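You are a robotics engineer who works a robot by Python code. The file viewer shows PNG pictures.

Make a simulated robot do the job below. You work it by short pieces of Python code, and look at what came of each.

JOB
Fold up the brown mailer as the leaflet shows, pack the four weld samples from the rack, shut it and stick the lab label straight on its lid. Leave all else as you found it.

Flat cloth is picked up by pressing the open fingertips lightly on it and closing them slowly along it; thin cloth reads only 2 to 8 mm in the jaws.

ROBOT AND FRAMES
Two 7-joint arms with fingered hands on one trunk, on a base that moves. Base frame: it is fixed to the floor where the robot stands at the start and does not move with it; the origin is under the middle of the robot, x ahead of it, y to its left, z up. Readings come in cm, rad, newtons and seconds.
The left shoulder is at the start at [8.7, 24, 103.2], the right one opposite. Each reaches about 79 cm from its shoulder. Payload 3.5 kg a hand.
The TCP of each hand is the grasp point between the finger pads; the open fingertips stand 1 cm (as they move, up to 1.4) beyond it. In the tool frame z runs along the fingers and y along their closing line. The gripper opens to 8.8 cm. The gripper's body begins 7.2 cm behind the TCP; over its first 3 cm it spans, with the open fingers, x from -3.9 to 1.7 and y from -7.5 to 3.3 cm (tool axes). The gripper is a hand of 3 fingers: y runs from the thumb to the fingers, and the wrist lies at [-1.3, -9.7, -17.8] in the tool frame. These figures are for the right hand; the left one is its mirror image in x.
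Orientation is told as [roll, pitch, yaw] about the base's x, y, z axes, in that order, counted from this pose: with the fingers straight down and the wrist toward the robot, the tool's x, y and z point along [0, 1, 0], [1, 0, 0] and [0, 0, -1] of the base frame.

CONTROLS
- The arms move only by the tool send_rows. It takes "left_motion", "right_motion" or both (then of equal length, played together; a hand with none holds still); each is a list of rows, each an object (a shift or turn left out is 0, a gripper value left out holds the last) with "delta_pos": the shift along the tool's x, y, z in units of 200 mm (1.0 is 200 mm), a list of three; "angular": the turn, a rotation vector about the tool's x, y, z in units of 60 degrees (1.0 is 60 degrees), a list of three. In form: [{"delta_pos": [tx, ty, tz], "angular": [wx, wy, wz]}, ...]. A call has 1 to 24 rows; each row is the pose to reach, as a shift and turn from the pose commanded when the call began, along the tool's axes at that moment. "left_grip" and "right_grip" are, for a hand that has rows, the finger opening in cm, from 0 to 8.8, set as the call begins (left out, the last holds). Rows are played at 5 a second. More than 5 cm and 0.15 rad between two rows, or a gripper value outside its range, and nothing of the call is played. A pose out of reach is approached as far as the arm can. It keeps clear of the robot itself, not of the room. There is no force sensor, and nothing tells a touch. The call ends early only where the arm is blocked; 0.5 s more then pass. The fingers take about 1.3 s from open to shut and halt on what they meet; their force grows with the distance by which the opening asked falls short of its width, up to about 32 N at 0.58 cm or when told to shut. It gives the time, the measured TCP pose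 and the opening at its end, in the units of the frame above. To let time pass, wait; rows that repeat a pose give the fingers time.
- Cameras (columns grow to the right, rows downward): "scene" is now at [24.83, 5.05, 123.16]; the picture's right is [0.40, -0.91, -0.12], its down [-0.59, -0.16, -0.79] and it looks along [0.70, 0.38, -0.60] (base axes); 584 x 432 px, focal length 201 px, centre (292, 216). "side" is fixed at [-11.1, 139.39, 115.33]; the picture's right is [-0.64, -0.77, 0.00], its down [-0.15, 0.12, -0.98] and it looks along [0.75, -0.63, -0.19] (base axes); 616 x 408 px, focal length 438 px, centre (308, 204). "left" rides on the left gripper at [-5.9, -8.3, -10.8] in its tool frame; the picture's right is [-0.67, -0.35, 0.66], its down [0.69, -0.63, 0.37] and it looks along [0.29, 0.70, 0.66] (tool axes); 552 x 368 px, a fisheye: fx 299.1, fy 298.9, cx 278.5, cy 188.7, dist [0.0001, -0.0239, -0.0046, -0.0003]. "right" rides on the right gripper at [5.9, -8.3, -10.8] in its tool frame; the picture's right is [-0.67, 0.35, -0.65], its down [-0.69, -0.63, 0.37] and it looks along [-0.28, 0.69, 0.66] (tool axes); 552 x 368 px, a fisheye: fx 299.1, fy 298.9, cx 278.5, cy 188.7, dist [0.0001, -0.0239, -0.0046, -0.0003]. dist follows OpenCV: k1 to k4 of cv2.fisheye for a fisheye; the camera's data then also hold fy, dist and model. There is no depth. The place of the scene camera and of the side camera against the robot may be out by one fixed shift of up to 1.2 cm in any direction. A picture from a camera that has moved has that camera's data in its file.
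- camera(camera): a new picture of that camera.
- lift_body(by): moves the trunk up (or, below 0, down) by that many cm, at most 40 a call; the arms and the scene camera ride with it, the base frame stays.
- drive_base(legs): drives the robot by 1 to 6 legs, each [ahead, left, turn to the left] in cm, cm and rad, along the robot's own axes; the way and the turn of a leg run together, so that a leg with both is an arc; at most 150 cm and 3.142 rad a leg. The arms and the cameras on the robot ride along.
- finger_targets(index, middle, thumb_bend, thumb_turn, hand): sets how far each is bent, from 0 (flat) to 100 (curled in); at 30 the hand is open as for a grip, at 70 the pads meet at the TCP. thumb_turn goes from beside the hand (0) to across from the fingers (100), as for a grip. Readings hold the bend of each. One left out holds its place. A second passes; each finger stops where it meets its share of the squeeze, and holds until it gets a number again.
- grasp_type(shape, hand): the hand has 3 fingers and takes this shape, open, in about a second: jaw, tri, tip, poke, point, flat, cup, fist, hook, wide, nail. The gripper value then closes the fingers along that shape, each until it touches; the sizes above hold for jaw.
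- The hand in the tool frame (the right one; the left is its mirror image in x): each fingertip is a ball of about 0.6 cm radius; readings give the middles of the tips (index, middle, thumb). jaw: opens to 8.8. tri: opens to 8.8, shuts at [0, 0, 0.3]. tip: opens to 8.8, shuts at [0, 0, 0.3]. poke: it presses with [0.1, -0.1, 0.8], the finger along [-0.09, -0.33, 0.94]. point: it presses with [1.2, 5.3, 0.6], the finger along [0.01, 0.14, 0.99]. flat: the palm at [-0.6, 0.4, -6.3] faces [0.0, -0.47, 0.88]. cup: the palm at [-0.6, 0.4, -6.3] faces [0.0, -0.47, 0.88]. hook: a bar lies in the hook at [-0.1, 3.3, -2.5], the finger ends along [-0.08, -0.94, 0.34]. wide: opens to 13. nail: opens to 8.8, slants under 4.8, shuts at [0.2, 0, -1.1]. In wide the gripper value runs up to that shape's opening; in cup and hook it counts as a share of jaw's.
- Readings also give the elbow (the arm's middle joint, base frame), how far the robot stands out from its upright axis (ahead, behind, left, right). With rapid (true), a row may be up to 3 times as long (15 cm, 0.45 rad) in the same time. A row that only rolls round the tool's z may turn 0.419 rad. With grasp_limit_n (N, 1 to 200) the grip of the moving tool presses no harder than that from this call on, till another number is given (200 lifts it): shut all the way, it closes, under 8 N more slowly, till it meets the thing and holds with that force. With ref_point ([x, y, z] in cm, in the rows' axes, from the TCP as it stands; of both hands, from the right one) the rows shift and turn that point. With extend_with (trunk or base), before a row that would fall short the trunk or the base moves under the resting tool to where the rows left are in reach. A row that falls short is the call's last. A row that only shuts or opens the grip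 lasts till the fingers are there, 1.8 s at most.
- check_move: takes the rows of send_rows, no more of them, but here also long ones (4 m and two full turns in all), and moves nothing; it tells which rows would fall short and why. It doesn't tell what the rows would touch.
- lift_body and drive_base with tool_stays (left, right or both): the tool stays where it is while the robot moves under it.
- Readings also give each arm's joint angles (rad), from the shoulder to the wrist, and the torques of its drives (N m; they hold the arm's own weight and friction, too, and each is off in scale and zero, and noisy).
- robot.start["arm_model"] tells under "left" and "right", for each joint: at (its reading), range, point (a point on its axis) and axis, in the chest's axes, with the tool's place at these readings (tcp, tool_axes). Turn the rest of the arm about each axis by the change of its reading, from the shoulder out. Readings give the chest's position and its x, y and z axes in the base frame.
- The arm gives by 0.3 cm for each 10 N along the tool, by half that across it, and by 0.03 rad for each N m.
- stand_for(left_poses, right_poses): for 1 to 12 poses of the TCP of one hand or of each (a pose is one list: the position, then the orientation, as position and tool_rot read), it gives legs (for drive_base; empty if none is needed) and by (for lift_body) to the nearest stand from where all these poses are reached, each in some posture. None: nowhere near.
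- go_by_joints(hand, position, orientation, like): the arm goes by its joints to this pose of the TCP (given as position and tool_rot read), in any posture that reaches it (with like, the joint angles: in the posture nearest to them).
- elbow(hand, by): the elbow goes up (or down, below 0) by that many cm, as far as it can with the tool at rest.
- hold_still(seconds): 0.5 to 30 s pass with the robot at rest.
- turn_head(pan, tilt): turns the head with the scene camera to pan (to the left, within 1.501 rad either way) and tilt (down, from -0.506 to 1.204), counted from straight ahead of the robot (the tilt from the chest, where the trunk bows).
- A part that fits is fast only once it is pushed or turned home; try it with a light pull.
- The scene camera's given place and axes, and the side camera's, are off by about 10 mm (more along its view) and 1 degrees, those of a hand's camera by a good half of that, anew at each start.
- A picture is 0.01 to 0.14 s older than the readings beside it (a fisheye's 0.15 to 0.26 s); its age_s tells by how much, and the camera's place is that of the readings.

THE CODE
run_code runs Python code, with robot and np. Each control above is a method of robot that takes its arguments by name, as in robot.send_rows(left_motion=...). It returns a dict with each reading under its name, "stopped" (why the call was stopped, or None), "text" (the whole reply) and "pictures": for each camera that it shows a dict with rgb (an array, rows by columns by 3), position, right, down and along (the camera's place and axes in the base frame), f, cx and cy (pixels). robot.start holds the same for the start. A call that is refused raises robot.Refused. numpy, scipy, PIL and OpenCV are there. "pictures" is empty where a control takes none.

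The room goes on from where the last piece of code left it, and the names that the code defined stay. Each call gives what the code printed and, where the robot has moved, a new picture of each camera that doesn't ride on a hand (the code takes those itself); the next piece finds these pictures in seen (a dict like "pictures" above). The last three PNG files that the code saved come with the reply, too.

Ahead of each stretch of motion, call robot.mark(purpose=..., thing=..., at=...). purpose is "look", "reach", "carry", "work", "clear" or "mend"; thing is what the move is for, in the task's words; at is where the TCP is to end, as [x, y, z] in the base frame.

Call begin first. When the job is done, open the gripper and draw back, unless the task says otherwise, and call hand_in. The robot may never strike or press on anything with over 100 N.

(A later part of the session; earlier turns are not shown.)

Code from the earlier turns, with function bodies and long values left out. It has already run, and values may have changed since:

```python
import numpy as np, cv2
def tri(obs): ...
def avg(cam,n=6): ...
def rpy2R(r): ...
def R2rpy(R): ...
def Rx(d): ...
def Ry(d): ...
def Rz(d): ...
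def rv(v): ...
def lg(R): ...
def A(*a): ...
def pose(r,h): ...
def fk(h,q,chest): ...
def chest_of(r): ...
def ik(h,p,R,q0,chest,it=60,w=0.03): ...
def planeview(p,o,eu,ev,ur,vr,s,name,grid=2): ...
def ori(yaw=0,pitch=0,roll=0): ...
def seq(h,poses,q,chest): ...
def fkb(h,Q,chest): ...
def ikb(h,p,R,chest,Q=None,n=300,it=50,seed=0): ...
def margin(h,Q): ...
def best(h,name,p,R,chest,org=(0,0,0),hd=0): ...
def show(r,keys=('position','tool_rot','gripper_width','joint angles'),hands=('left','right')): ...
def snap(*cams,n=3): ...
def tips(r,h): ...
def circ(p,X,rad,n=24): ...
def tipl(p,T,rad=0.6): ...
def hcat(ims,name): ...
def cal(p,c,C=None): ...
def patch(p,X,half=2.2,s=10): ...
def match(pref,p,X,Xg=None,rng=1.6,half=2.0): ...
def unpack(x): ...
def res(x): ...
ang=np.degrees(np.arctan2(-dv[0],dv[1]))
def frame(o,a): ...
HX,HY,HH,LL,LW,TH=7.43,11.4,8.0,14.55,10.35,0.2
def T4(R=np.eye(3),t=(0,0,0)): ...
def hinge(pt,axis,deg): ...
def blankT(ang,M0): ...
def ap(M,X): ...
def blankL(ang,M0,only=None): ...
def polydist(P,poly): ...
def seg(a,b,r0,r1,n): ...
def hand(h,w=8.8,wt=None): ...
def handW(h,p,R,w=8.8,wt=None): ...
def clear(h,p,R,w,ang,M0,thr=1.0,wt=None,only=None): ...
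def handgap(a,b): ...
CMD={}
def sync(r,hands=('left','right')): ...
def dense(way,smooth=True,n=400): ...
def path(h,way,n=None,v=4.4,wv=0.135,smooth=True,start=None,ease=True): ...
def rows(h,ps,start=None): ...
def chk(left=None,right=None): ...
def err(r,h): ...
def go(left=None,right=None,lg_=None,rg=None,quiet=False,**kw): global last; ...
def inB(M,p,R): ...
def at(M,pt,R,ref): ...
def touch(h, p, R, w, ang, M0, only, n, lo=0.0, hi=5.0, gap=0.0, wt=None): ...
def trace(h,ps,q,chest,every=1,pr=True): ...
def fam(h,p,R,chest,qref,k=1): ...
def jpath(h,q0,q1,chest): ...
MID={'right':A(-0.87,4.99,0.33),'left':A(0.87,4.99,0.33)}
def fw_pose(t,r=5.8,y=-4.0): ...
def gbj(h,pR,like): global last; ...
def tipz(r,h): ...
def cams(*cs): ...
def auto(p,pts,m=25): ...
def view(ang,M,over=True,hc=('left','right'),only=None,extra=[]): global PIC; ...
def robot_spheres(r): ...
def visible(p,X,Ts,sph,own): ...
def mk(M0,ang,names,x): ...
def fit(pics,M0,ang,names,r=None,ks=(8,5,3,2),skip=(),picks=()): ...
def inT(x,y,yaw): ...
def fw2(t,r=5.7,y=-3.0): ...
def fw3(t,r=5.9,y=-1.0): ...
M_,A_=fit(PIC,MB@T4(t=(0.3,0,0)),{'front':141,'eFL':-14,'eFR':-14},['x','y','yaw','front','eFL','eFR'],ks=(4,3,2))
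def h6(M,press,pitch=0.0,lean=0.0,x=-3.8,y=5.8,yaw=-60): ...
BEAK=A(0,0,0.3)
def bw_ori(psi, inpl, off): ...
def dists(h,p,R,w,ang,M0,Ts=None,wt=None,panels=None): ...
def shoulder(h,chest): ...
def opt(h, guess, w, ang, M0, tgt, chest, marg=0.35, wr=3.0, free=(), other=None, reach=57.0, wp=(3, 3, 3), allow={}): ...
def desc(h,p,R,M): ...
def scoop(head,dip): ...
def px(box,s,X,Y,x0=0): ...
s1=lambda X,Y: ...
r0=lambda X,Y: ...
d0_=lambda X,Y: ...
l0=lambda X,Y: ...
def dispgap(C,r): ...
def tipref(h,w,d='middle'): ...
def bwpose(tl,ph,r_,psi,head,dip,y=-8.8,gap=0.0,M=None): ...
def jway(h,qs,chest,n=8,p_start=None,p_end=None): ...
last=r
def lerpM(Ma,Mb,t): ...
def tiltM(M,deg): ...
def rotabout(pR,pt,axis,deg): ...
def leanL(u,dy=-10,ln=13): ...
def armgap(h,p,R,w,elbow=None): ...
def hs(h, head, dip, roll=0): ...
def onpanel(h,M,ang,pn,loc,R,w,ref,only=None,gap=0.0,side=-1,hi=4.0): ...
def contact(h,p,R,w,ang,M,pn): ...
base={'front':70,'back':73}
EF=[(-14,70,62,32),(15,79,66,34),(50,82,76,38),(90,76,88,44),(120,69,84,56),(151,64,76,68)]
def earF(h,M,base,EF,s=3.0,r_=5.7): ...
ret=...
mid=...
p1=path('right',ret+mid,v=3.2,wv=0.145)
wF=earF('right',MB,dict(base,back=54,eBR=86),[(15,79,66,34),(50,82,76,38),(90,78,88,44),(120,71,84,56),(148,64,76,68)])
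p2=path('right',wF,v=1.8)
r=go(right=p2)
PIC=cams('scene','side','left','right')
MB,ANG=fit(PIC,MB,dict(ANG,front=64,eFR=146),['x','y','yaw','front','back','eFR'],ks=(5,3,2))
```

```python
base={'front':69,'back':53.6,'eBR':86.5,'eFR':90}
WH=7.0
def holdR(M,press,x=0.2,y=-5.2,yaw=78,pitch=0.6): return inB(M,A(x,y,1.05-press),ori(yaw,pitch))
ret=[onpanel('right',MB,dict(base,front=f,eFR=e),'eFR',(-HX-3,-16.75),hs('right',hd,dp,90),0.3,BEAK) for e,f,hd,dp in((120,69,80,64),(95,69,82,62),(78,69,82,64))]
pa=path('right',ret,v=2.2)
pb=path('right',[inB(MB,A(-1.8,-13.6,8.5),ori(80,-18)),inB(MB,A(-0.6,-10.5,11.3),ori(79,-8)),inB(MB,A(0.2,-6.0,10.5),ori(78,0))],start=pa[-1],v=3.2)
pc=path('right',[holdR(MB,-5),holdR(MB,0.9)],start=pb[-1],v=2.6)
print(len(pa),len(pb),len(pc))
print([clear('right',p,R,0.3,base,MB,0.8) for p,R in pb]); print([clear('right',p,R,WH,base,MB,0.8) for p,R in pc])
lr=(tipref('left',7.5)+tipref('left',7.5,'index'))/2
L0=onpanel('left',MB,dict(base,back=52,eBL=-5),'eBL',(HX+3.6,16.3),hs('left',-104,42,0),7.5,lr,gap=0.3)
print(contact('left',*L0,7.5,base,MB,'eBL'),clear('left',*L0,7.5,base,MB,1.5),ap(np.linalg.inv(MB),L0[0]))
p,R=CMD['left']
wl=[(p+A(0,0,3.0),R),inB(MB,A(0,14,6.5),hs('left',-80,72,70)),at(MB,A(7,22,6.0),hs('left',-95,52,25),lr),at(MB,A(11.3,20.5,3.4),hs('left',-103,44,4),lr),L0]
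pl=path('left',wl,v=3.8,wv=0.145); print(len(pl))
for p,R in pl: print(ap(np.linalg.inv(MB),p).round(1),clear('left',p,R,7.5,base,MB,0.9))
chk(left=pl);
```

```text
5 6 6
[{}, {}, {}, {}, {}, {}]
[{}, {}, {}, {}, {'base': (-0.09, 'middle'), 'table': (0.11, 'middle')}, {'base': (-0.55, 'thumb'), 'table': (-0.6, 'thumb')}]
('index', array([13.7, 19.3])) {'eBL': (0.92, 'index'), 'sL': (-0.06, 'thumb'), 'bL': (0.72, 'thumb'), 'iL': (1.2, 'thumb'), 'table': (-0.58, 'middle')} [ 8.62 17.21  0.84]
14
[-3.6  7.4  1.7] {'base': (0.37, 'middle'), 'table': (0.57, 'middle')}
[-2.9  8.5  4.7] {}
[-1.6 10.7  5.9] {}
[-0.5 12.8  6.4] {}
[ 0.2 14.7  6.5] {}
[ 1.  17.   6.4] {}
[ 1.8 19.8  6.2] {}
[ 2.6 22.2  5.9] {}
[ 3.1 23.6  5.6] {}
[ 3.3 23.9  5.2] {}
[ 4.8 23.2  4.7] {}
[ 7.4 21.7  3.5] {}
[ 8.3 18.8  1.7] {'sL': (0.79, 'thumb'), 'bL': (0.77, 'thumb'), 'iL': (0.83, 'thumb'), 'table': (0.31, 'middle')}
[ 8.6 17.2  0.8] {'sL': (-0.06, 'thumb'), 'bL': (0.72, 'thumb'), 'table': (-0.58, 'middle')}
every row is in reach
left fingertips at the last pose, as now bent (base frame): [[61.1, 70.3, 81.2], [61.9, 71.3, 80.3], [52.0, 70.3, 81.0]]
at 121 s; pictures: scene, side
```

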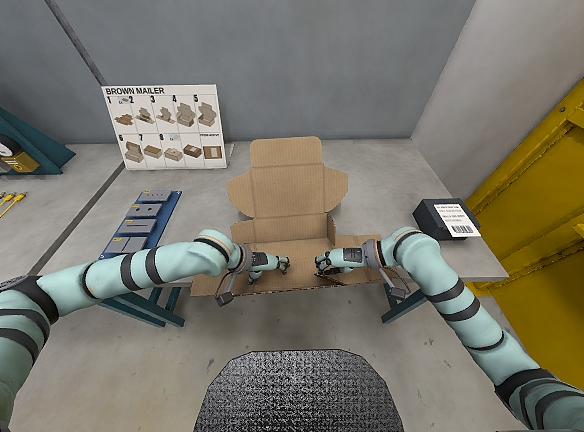

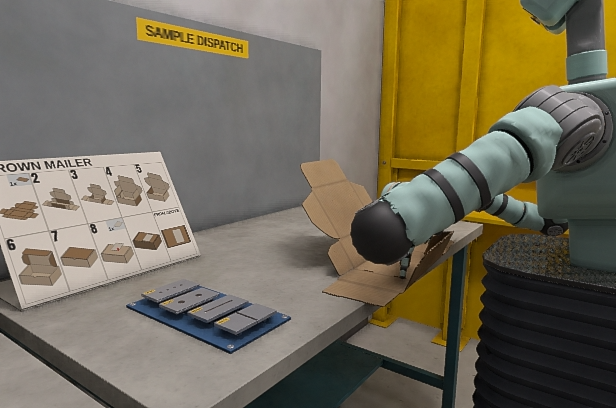

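```python
import os,glob
print(os.getcwd())
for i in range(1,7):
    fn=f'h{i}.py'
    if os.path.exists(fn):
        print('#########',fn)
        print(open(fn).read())
```

```text
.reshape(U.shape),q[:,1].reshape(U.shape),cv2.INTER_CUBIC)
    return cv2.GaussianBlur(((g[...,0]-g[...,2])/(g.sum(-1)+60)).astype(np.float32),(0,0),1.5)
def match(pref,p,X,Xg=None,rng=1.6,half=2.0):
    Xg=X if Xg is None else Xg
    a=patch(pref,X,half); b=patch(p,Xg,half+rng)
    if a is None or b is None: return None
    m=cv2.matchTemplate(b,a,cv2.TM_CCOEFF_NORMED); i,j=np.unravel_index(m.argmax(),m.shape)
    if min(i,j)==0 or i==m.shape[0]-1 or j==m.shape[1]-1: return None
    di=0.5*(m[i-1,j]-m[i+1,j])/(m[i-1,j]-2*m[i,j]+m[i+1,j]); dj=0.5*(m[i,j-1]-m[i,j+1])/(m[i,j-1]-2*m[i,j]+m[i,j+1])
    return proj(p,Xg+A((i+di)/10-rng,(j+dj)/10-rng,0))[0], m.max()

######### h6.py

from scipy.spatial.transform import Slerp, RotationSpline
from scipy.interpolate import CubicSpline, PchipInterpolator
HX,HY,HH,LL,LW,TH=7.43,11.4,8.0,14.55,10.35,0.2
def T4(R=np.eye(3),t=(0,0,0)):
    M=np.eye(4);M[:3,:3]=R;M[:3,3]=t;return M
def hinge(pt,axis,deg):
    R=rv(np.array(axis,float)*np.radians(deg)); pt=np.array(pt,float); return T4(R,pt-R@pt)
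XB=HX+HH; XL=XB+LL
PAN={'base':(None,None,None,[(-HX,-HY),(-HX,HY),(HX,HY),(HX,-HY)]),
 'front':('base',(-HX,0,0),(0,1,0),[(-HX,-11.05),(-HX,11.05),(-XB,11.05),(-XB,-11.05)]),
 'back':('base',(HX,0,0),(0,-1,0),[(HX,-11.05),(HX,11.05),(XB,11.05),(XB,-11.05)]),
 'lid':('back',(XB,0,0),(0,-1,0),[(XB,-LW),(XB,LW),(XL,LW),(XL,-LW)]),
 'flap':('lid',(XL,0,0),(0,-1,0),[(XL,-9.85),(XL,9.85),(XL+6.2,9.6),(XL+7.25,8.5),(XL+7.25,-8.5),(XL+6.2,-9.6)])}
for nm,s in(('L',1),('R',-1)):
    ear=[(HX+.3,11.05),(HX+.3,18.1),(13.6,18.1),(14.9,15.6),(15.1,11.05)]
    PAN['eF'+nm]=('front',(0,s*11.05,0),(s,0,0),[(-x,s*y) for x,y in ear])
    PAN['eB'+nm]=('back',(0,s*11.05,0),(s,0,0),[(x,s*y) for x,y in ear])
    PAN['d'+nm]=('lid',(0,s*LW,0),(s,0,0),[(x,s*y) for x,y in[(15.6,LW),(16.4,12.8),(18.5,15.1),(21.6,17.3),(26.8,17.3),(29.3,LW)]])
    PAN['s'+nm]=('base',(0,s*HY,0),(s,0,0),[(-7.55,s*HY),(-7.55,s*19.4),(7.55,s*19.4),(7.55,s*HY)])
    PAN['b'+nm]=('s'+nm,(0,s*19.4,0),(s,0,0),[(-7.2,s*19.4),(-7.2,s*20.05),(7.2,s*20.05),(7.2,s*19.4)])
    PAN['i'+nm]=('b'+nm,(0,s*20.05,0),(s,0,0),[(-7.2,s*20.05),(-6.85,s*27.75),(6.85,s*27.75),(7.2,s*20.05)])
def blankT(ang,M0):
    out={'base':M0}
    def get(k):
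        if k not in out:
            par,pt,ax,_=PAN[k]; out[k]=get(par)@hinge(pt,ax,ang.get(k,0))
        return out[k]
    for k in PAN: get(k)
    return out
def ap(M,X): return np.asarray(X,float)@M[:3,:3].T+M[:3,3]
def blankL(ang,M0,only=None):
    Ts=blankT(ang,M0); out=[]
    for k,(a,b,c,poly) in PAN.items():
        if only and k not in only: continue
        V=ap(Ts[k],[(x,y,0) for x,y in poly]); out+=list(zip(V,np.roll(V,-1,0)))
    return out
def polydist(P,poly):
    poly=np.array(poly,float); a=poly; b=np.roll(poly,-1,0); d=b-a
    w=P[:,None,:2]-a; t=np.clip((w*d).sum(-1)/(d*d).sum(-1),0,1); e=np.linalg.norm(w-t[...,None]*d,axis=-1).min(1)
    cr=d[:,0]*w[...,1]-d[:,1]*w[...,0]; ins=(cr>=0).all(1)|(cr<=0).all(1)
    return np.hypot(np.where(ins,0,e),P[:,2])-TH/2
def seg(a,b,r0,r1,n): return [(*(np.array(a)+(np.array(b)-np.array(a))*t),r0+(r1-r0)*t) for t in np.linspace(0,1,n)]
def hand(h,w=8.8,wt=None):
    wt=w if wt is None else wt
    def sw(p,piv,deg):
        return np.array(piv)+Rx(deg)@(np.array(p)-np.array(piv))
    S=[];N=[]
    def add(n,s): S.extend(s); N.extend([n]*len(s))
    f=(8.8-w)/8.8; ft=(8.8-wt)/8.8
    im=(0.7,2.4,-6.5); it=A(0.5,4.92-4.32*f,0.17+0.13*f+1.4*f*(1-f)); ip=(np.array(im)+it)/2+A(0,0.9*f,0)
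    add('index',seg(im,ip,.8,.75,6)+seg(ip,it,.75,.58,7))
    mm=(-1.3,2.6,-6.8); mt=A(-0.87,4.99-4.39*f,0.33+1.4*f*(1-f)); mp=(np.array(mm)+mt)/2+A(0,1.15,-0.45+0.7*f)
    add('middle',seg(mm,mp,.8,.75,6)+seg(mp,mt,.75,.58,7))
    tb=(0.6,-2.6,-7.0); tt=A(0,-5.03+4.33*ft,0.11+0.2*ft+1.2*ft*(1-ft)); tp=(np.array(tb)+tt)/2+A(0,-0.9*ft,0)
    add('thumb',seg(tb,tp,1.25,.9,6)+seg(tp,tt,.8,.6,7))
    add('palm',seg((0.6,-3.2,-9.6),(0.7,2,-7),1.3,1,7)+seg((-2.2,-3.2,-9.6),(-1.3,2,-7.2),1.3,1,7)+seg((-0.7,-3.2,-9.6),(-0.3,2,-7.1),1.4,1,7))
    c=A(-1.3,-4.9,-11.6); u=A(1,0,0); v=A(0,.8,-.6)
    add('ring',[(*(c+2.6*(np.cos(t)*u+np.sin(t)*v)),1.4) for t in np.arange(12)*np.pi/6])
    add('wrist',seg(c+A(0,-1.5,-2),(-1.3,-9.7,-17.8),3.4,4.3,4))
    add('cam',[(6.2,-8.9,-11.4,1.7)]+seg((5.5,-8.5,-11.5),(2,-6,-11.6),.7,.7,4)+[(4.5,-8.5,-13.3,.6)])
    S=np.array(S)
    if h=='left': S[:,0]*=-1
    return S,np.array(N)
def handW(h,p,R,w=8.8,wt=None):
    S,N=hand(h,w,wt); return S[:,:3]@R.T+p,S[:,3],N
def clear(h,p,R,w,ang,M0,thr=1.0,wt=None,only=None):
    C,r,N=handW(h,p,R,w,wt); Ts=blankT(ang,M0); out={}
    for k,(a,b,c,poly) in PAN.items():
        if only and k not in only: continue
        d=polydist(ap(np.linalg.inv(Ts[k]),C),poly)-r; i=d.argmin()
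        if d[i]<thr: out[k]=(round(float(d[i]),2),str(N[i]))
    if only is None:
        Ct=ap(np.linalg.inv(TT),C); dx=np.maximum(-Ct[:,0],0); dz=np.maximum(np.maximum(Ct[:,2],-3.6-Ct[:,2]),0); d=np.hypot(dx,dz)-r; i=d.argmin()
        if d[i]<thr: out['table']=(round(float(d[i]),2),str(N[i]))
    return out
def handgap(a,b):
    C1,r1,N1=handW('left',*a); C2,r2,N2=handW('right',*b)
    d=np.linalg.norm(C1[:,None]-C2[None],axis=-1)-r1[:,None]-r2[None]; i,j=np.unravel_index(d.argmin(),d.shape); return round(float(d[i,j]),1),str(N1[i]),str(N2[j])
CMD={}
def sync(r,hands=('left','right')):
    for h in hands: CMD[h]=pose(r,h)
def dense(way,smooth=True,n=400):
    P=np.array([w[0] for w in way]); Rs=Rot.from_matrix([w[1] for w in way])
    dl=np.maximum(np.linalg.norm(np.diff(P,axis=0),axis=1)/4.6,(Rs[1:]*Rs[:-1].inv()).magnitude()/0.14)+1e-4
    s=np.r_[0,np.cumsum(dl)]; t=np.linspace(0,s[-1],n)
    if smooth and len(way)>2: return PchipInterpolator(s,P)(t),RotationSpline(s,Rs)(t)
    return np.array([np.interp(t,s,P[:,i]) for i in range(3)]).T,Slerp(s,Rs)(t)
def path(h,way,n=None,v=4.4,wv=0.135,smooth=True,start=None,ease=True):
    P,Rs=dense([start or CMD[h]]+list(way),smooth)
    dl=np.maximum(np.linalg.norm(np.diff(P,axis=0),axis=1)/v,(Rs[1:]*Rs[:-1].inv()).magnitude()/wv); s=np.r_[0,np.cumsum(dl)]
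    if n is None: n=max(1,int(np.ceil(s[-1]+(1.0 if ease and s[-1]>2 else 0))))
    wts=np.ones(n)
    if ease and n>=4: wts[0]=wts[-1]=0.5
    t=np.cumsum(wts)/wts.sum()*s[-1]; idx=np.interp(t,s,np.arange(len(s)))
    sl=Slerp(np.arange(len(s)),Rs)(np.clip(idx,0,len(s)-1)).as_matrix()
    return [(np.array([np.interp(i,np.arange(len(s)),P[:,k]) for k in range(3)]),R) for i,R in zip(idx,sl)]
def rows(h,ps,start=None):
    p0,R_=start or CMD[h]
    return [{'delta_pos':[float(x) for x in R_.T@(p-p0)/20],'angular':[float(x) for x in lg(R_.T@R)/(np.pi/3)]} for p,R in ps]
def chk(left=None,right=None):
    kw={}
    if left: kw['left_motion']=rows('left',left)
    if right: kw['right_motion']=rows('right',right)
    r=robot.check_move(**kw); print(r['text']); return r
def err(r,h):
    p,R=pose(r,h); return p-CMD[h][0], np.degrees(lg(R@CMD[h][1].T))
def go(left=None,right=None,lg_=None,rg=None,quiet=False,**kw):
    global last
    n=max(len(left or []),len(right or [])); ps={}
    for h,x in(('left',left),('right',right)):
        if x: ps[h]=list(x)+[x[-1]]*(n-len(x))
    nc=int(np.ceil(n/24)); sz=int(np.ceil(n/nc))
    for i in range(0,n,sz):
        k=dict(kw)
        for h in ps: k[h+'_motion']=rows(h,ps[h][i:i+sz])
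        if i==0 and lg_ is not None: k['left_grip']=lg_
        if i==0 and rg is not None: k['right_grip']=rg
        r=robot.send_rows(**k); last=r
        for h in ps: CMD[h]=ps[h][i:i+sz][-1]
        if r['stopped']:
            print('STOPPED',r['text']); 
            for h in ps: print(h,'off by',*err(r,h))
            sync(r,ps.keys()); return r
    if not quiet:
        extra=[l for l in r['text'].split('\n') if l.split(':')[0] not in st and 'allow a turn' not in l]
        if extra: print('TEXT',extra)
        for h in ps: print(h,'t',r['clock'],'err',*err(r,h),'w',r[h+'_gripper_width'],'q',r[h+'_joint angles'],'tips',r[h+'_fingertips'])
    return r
at 121 s; pictures: none, as the robot has not moved
```

```python
import inspect,types
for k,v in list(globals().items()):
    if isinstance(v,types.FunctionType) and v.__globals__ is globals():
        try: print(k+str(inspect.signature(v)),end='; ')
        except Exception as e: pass
print()
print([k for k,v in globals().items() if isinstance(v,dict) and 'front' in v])
view(ang if 'ang' in globals() else {},MB)
```

```text
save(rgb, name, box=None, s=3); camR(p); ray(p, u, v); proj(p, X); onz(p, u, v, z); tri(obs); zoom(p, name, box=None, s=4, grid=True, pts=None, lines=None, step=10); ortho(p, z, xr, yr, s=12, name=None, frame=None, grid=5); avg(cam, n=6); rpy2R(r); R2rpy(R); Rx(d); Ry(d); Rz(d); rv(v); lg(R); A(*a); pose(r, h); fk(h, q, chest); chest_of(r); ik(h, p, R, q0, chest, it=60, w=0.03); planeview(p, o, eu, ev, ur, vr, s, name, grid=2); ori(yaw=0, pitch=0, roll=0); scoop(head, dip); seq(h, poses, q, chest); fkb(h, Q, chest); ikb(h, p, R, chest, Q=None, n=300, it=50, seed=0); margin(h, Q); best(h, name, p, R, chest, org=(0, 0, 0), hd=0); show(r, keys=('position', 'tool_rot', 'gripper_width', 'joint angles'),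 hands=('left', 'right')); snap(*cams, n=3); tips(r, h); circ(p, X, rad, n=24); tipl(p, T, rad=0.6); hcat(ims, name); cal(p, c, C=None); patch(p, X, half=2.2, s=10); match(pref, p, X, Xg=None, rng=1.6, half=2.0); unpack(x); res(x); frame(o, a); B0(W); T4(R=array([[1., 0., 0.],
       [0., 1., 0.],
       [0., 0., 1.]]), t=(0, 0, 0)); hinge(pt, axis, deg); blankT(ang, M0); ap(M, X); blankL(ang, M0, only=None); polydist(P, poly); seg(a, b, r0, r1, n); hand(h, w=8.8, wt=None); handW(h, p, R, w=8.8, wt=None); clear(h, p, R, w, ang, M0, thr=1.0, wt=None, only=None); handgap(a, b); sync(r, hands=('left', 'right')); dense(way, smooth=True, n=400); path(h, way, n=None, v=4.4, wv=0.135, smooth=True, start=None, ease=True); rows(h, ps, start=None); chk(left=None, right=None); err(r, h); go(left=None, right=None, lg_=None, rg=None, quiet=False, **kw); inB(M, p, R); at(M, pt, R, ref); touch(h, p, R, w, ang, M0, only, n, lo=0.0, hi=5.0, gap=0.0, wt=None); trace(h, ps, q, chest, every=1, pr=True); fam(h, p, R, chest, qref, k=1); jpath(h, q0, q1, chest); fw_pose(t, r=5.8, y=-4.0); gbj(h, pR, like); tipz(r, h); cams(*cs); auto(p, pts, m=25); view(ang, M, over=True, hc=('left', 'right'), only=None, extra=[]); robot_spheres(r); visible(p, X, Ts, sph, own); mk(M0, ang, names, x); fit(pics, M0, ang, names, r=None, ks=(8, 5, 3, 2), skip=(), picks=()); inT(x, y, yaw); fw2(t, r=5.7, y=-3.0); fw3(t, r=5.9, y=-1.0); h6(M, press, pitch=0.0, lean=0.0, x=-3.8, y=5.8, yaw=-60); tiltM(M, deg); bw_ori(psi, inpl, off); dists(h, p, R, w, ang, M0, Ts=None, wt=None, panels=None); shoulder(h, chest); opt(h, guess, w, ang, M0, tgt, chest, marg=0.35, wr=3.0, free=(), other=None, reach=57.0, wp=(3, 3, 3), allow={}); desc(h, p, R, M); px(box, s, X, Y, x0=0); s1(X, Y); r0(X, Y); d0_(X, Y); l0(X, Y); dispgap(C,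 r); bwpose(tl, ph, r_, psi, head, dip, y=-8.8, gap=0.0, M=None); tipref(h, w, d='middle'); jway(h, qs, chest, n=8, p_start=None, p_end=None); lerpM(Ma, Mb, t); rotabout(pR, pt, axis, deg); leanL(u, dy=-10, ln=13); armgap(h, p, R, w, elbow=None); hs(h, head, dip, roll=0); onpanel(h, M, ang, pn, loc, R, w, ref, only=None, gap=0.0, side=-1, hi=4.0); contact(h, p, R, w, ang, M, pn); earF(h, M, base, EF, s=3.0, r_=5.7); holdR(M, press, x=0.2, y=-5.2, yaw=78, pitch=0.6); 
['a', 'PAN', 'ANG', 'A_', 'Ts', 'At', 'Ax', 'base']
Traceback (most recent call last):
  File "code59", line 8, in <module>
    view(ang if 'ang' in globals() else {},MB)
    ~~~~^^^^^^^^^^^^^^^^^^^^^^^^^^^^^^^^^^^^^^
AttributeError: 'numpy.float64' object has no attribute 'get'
at 124 s; pictures: none, as the robot has not moved
```

```python
print(ANG,A_,base)
ANG=dict(front=69,back=53.6,lid=1,eBR=86.5,eFR=151)
view(ANG,MB)
print(last['text'])
```

```text
{'front': np.float64(70.42627417951023), 'back': np.float64(53.685778362195634), 'eBR': np.float64(86.47339067909645), 'lid': np.float64(0.8854009259307504), 'eFR': np.float64(152.45152025462784)} {'front': np.float64(139.23621845499324), 'eFL': np.float64(-13.727407373859325), 'eFR': np.float64(-12.922544527349842)} {'front': 69, 'back': 53.6, 'eBR': 86.5, 'eFR': 90}
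clock: 115.9
left_position: [48.35, 57.37, 81.16]
left_tool_rot: [0.032, 0.003, -0.987]
left_gripper_width: 7.89
left_shape: jaw
left_bend: [38.0, 30.0, 36.0, 98.0]
left_fingertips: [[-0.43, 4.2, 0.42], [0.97, 5.04, 0.32], [0.02, -4.91, 0.13]]
left_joint angles: [0.789, 0.895, -1.037, 2.206, 1.183, -1.154, 0.457]
left_joint torques: [1.77, 4.71, -2.75, -3.53, -0.09, -2.81, -0.18]
left_elbow: [28.58, 90.34, 99.34]
right_position: [50.94, 43.47, 84.99]
right_tool_rot: [0.003, -0.384, 1.634]
right_gripper_width: 0.37
right_shape: jaw
right_bend: [68.0, 69.0, 68.0, 100.0]
right_fingertips: [[0.5, 0.76, 0.38], [-0.89, 0.81, 0.25], [0.01, -0.82, 0.23]]
right_joint angles: [0.234, 0.557, -0.316, 2.175, 1.676, -1.408, -0.309]
right_joint torques: [6.48, 1.62, 2.71, 3.49, 0.53, 0.28, -0.12]
right_elbow: [35.6, 7.68, 88.33]
right joints allow a turn about the tool's z of: [1.571, -4.014]
trunk travel left (down, up): [-22.3, 23.2]
robot x, y, heading: [15.06, 42.22, 0.236]
stands out: [39.6, 25.9, 49.9, 45.9]
chest position: [16.19, 42.96, 114.57]
chest axes: [[0.9624, 0.2312, -0.1426], [-0.2336, 0.9723, -0.0002], [0.1386, 0.0335, 0.9898]]
head pan, tilt: [0.0, 0.75]
at 126 s; pictures: a.png, b.png, c.png
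```

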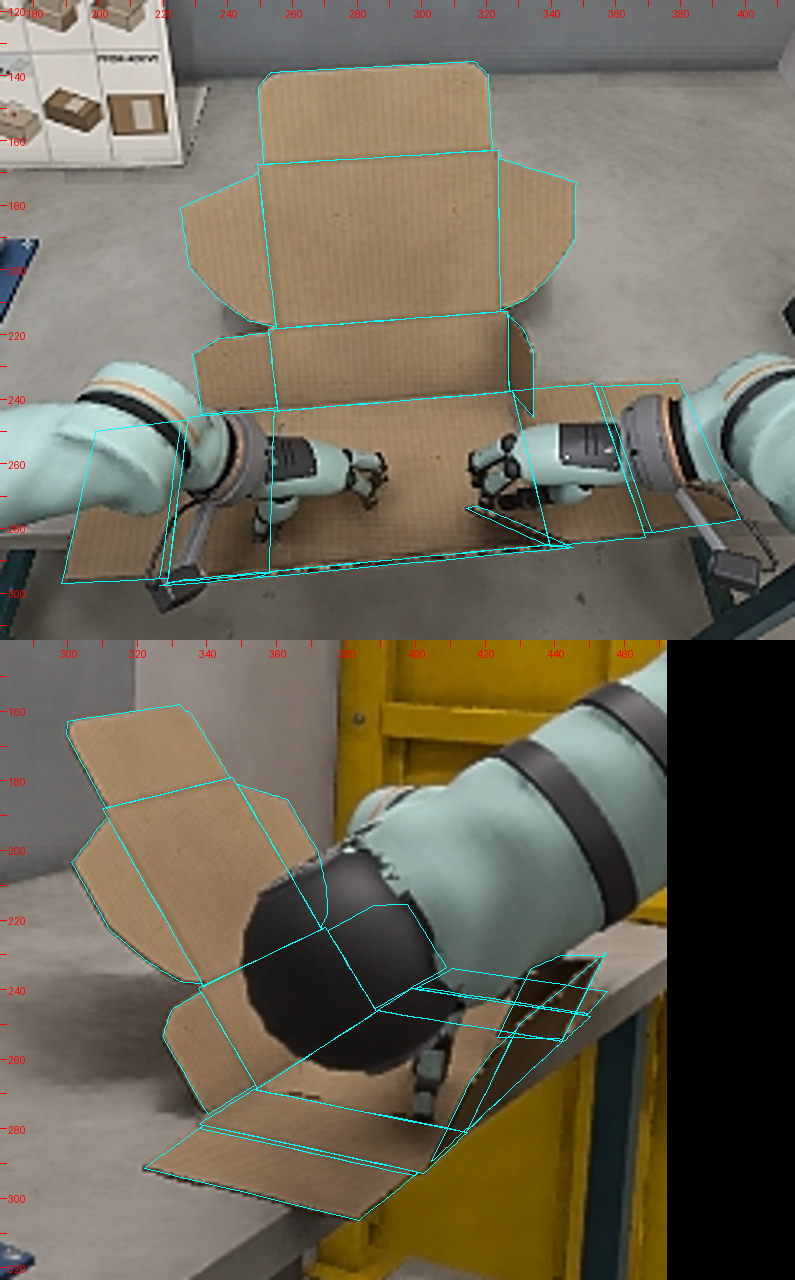

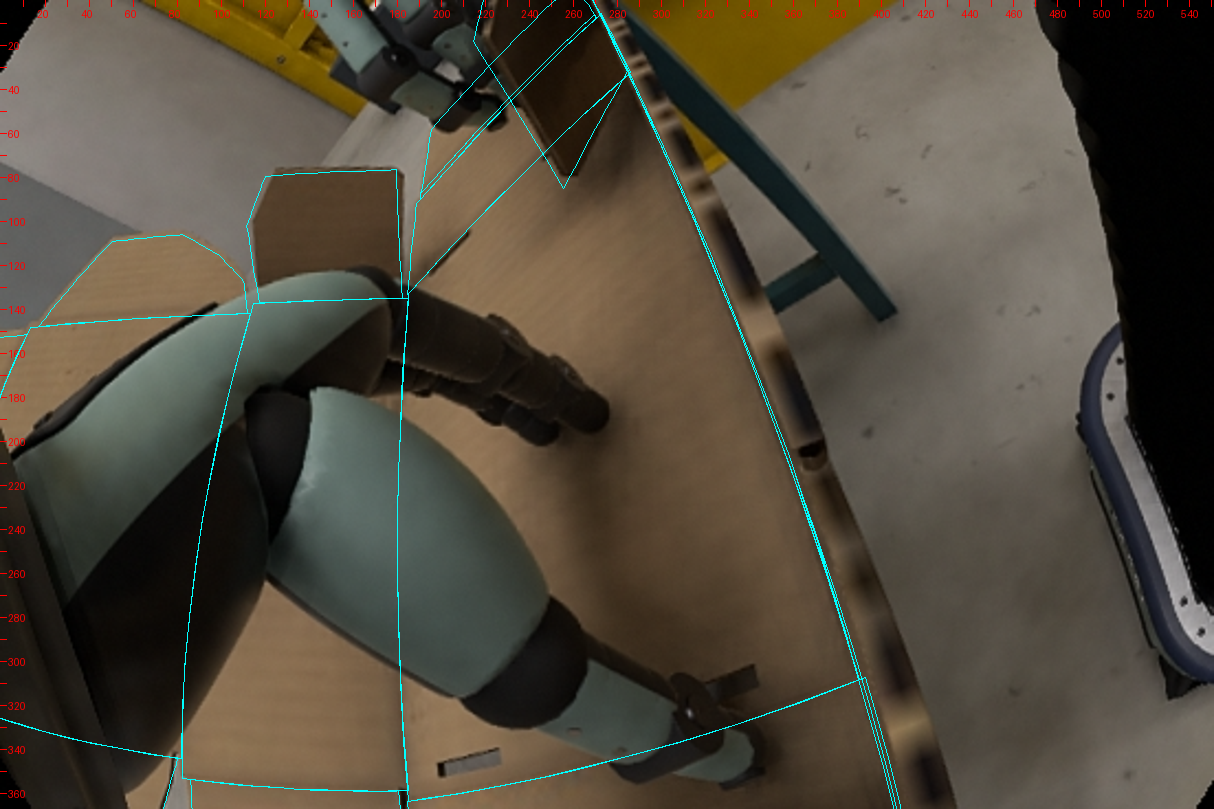

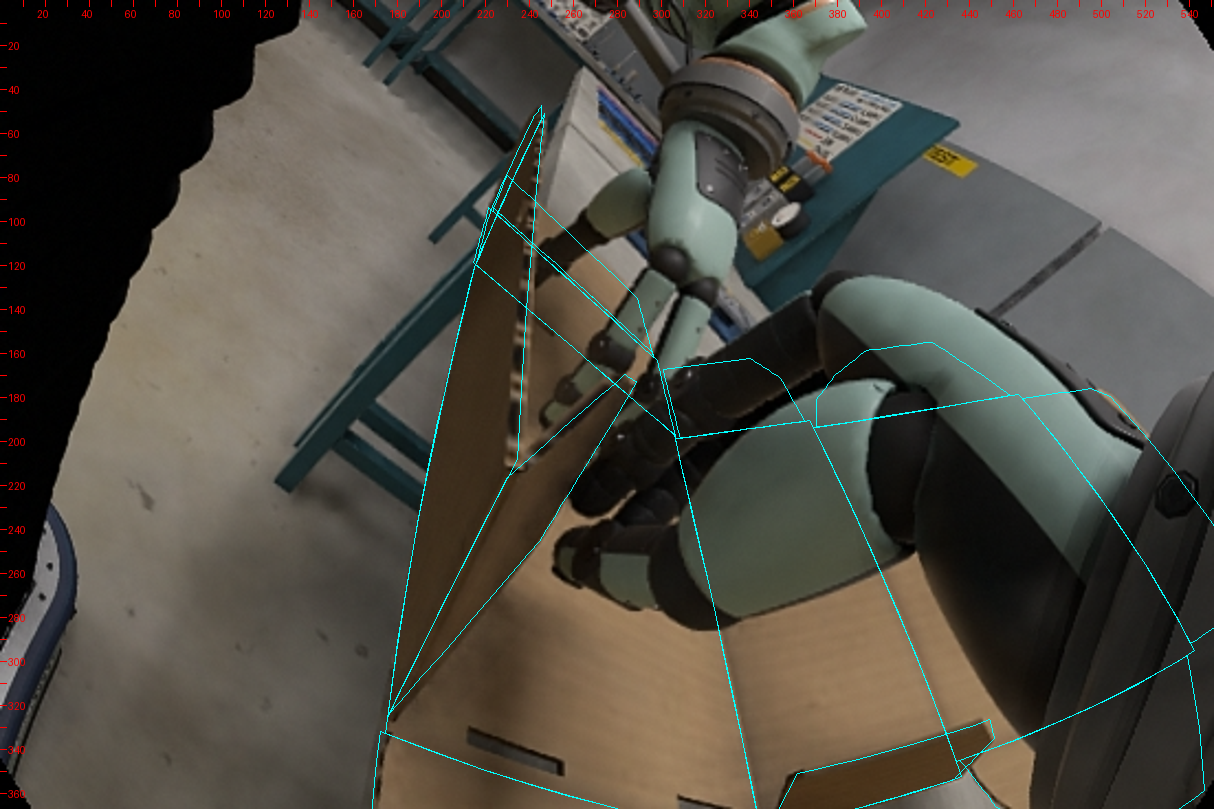

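```python
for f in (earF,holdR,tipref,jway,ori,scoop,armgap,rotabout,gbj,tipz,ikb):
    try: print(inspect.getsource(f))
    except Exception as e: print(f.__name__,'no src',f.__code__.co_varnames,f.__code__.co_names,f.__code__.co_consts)
MBi=np.linalg.inv(MB)
for nm,ps,h in (('pa',pa,'right'),('pb',pb,'right'),('pc',pc,'right'),('pl',pl,'left')):
    print(nm)
    for p,R in ps: print('  ',ap(MBi,p).round(1),*desc(h,p,R,MB))
print(BEAK,MID,WH)
```

```text
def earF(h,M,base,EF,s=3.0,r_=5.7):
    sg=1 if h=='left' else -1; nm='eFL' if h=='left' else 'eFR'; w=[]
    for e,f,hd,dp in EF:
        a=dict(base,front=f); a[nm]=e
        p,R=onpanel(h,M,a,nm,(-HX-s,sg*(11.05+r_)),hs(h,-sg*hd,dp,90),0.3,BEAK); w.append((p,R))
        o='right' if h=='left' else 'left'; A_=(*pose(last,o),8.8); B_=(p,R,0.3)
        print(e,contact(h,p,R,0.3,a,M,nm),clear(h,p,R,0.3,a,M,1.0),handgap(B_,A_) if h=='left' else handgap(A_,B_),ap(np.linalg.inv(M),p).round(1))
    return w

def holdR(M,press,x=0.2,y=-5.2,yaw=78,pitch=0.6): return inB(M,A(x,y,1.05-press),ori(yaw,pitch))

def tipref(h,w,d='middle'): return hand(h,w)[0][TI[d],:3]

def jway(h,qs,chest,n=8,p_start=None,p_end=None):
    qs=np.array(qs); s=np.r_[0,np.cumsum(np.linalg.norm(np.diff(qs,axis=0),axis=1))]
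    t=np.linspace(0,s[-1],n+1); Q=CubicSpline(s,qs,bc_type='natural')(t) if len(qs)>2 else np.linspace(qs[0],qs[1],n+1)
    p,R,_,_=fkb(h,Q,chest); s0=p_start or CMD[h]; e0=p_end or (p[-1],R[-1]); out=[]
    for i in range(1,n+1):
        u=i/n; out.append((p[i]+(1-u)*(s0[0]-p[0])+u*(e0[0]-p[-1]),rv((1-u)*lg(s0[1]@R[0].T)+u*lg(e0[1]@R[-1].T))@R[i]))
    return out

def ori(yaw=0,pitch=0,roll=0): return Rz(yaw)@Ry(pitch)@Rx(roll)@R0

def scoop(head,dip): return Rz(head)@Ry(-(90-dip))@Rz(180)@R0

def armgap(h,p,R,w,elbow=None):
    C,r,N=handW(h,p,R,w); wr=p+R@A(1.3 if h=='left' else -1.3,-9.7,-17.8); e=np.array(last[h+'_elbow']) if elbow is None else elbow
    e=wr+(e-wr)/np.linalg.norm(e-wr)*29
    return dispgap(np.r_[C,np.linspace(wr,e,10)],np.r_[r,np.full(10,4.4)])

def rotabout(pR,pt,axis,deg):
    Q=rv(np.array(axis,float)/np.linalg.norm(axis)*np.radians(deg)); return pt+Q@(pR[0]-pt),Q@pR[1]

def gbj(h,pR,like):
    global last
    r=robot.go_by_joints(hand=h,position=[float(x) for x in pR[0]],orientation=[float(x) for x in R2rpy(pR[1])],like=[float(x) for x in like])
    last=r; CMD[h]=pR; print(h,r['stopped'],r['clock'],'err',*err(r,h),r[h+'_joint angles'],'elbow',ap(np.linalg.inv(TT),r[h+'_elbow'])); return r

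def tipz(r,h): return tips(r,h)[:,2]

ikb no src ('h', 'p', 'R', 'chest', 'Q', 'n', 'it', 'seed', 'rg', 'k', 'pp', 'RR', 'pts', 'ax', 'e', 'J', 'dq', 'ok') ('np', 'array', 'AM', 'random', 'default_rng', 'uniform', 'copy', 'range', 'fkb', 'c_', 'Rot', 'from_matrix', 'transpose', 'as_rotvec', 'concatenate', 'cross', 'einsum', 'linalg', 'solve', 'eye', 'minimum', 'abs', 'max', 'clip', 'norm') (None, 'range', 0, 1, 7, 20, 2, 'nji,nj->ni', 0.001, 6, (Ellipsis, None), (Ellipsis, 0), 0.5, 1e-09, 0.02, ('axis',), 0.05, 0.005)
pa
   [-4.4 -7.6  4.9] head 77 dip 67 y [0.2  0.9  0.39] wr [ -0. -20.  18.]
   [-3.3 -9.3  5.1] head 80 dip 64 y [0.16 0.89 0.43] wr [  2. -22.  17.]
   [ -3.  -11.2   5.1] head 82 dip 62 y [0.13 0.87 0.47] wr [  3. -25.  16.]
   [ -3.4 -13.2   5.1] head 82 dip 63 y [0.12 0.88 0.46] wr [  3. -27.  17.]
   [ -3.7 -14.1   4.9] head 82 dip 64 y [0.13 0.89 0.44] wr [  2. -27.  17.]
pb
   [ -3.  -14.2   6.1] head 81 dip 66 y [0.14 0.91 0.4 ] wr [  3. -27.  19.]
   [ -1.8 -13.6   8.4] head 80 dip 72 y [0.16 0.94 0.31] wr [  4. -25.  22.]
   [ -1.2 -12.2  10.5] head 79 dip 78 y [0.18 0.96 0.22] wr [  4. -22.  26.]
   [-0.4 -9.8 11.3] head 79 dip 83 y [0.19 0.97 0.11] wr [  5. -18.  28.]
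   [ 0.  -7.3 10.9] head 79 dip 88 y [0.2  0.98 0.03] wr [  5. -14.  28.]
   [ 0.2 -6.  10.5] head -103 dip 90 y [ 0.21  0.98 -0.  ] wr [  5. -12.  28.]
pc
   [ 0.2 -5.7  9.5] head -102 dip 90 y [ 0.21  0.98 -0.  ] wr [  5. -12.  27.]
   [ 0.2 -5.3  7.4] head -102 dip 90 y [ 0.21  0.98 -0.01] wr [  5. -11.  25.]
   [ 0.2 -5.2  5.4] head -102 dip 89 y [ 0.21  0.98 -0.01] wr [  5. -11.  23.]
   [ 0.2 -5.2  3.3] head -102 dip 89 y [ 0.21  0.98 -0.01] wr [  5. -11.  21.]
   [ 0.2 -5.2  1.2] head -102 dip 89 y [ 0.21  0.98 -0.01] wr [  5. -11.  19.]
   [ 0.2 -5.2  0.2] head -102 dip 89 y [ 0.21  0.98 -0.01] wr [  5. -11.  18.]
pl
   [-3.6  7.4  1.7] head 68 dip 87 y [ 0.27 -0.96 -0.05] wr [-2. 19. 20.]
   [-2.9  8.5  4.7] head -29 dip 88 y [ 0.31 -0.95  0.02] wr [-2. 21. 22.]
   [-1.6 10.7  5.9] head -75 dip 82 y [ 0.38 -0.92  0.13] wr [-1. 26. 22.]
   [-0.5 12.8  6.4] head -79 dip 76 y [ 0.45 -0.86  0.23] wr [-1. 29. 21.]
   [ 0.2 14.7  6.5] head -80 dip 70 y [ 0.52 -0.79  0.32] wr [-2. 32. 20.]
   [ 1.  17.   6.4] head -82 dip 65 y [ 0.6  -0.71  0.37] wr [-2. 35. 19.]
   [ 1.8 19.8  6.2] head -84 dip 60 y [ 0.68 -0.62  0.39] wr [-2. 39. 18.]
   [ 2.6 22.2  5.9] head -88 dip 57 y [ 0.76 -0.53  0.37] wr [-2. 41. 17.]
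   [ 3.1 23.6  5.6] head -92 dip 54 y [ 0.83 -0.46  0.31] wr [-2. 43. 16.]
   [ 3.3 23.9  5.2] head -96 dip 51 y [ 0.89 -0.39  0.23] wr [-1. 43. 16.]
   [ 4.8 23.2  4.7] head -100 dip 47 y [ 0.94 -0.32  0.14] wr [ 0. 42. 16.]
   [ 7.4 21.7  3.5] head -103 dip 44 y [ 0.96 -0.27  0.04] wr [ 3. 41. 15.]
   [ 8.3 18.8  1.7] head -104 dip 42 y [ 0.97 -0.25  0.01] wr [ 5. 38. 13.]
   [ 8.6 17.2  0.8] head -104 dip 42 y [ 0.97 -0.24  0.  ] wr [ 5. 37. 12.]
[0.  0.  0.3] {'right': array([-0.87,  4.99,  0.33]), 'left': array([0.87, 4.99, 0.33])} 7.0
at 126 s; pictures: none, as the robot has not moved
```

```python
robot.mark(purpose='clear',thing='front right ear of the mailer',at=[float(x) for x in pa[-1][0]])
r=go(right=pa)
ANG.update(eFR=90,front=72)
PIC=cams('scene','side','left','right')
MB,ANG=fit(PIC,MB,ANG,['x','y','yaw','front','back','eFR','eBR','lid'])
view(ANG,MB)
```

```text
right t 128.0 err [-0.09  0.01  0.05] [ 0.29  0.1  -0.22] w 0.41 q [0.225, 0.682, -0.166, 1.998, 2.084, -1.487, -0.606] tips [[0.55, 0.66, 0.33], [-0.89, 0.81, 0.25], [0.01, -0.82, 0.23]]
in T [4.9  3.61 0.1 ] rpy [0.   0.   4.18] {'front': 67.4, 'back': 55.4, 'lid': -1.6, 'eBR': 85.0, 'eFR': 91.6} med 0.49
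at 132 s; pictures: scene, side, a.png, b.png, c.png
```

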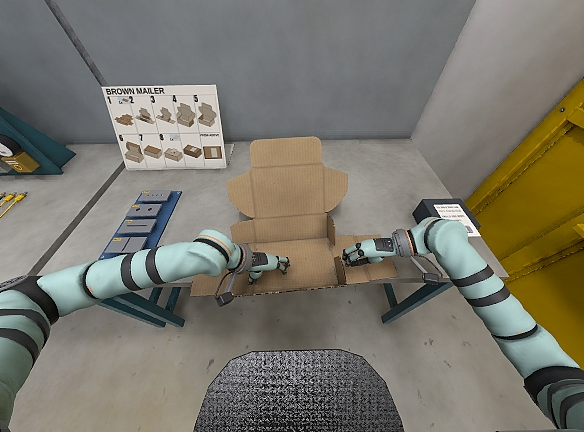

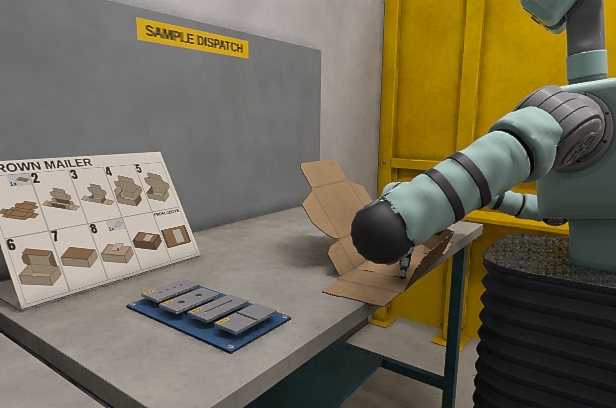

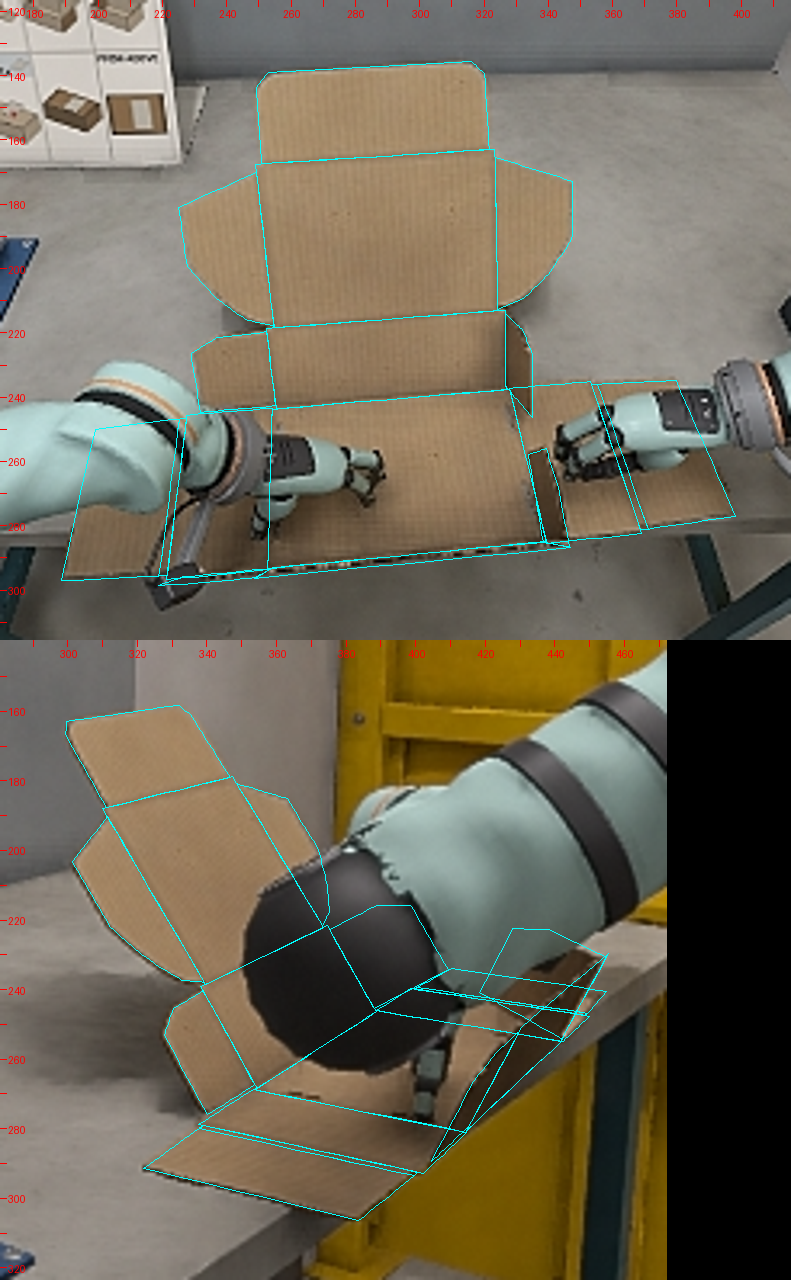

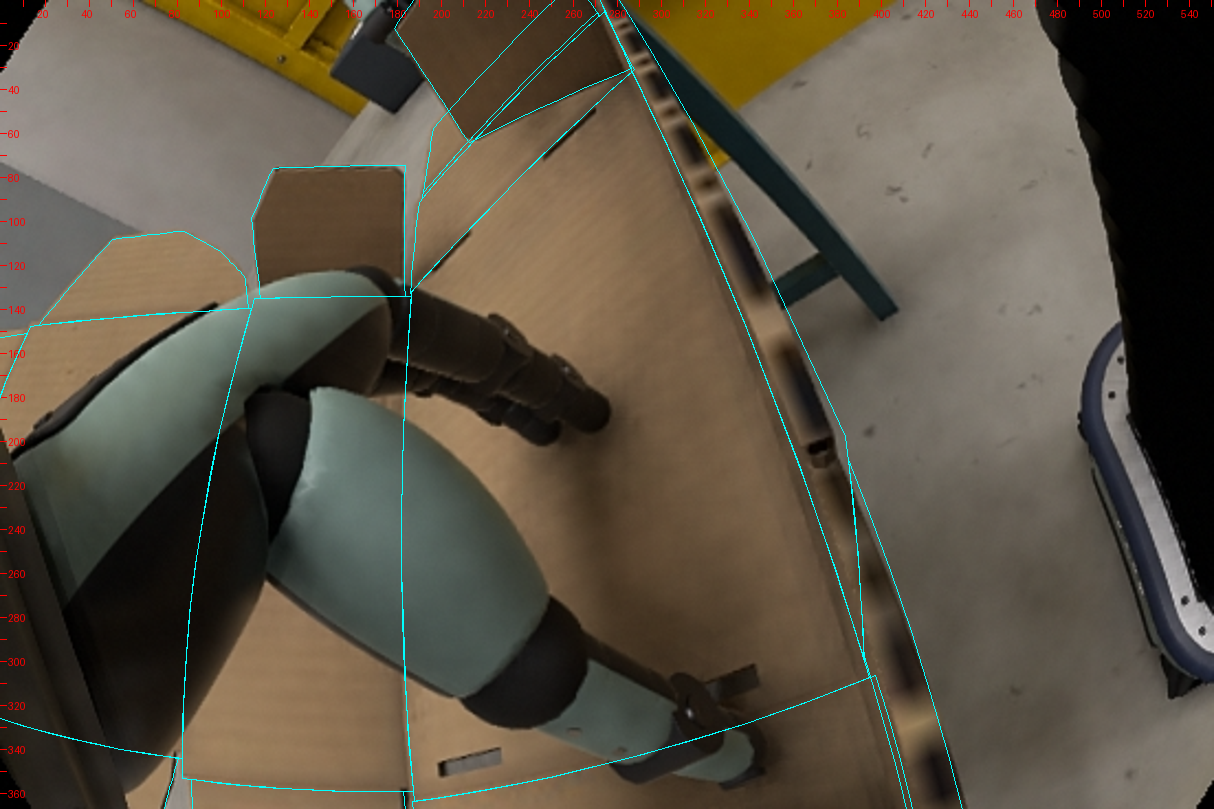

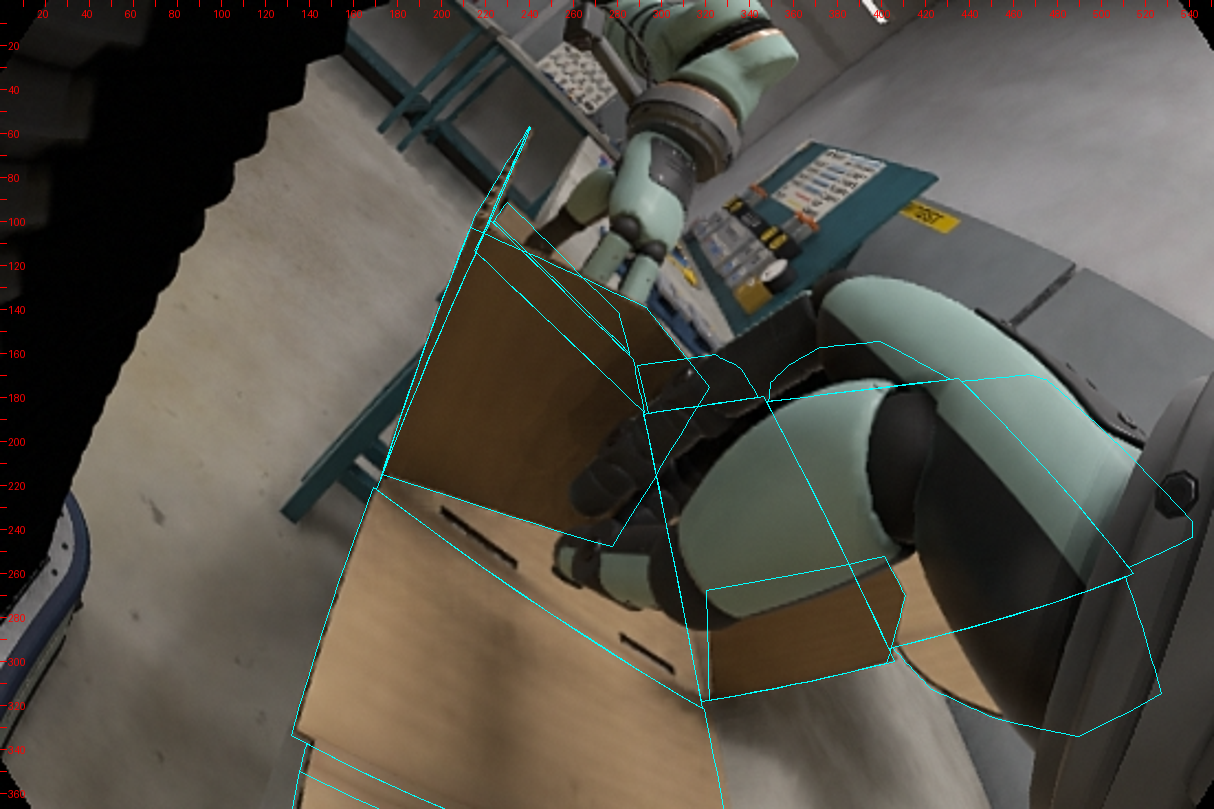

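```python
base=dict(front=67.5,back=54.5,eBR=85.5,eFR=91.5,lid=0); MBi=np.linalg.inv(MB)
EB=[(0,54.5,7.5,104,38,5.6,16.6,-8,0.5),(12,70,7.5,103,40,4.6,16.4,0,0),(25,80,7.5,102,41,3.8,16.3,4,0),(50,81,7.5,98,40,3.0,16.4,8,0),(90,75,0.3,90,42,2.6,16.8,8,0),(120,68,0.3,82,44,2.2,16.8,8,0),(148,60,0.3,76,46,2.0,16.8,8,0)]
wB=[]; HR=holdR(MB,0.9); CH=chest_of(last)
for e,b,w,hd,dp,s_,y_,ro,gp in EB:
    a=dict(base,back=b,eBL=e); ref=(tipref('left',w)+tipref('left',w,'index'))/2 if w>1 else BEAK
    p,R=onpanel('left',MB,a,'eBL',(HX+s_,y_),hs('left',-hd,dp,ro),w,ref,gap=gp); wB.append((p,R))
    print(e,contact('left',p,R,w,a,MB,'eBL'),clear('left',p,R,w,a,MB,1.2),handgap((p,R,w),(*HR,WH)),ap(MBi,p).round(1),ap(MBi,p+R@ref).round(1),'reach %.1f'%np.linalg.norm(p+R@A(1.3,-9.7,-17.8)-shoulder('left',CH)))
```

```text
0 ('index', array([14.4, 17.6])) {'eBL': (0.49, 'index')} (17.7, 'thumb', 'middle') [ 8.4 17.5  4.1] [12.5 16.6  3.3] reach 41.3
12 ('index', array([13.9, 18. ])) {'eBL': (-0.0, 'index')} (17.3, 'index', 'middle') [ 5.1 17.8  4.7] [ 9.2 16.6  4.2] reach 38.5
25 ('index', array([11.8, 16.1])) {'eBL': (-0.01, 'index')} (16.2, 'index', 'middle') [ 2.7 17.5  4.2] [ 6.8 16.3  4. ] reach 36.8
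50 ('index', array([11. , 16.4])) {'eBL': (-0.02, 'index')} (14.8, 'index', 'middle') [ 0.4 16.5  3.5] [ 4.5 15.3  3.5] reach 34.9
90 ('index', array([10.6, 16.3])) {'eBL': (-0.01, 'index')} (11.5, 'index', 'middle') [ 2.5 12.4  4.2] [ 2.5 12.2  4. ] reach 33.5
120 ('index', array([10.3, 16.5])) {'eBL': (-0.04, 'index')} (8.7, 'index', 'middle') [3.1 9.4 4.3] [3.1 9.2 4.1] reach 32.2
148 ('index', array([10.1, 16.8])) {'eBL': (-0.03, 'index')} (6.5, 'thumb', 'middle') [4.9 7.  4. ] [4.9 6.8 3.8] reach 33.4
at 132 s; pictures: none, as the robot has not moved
```

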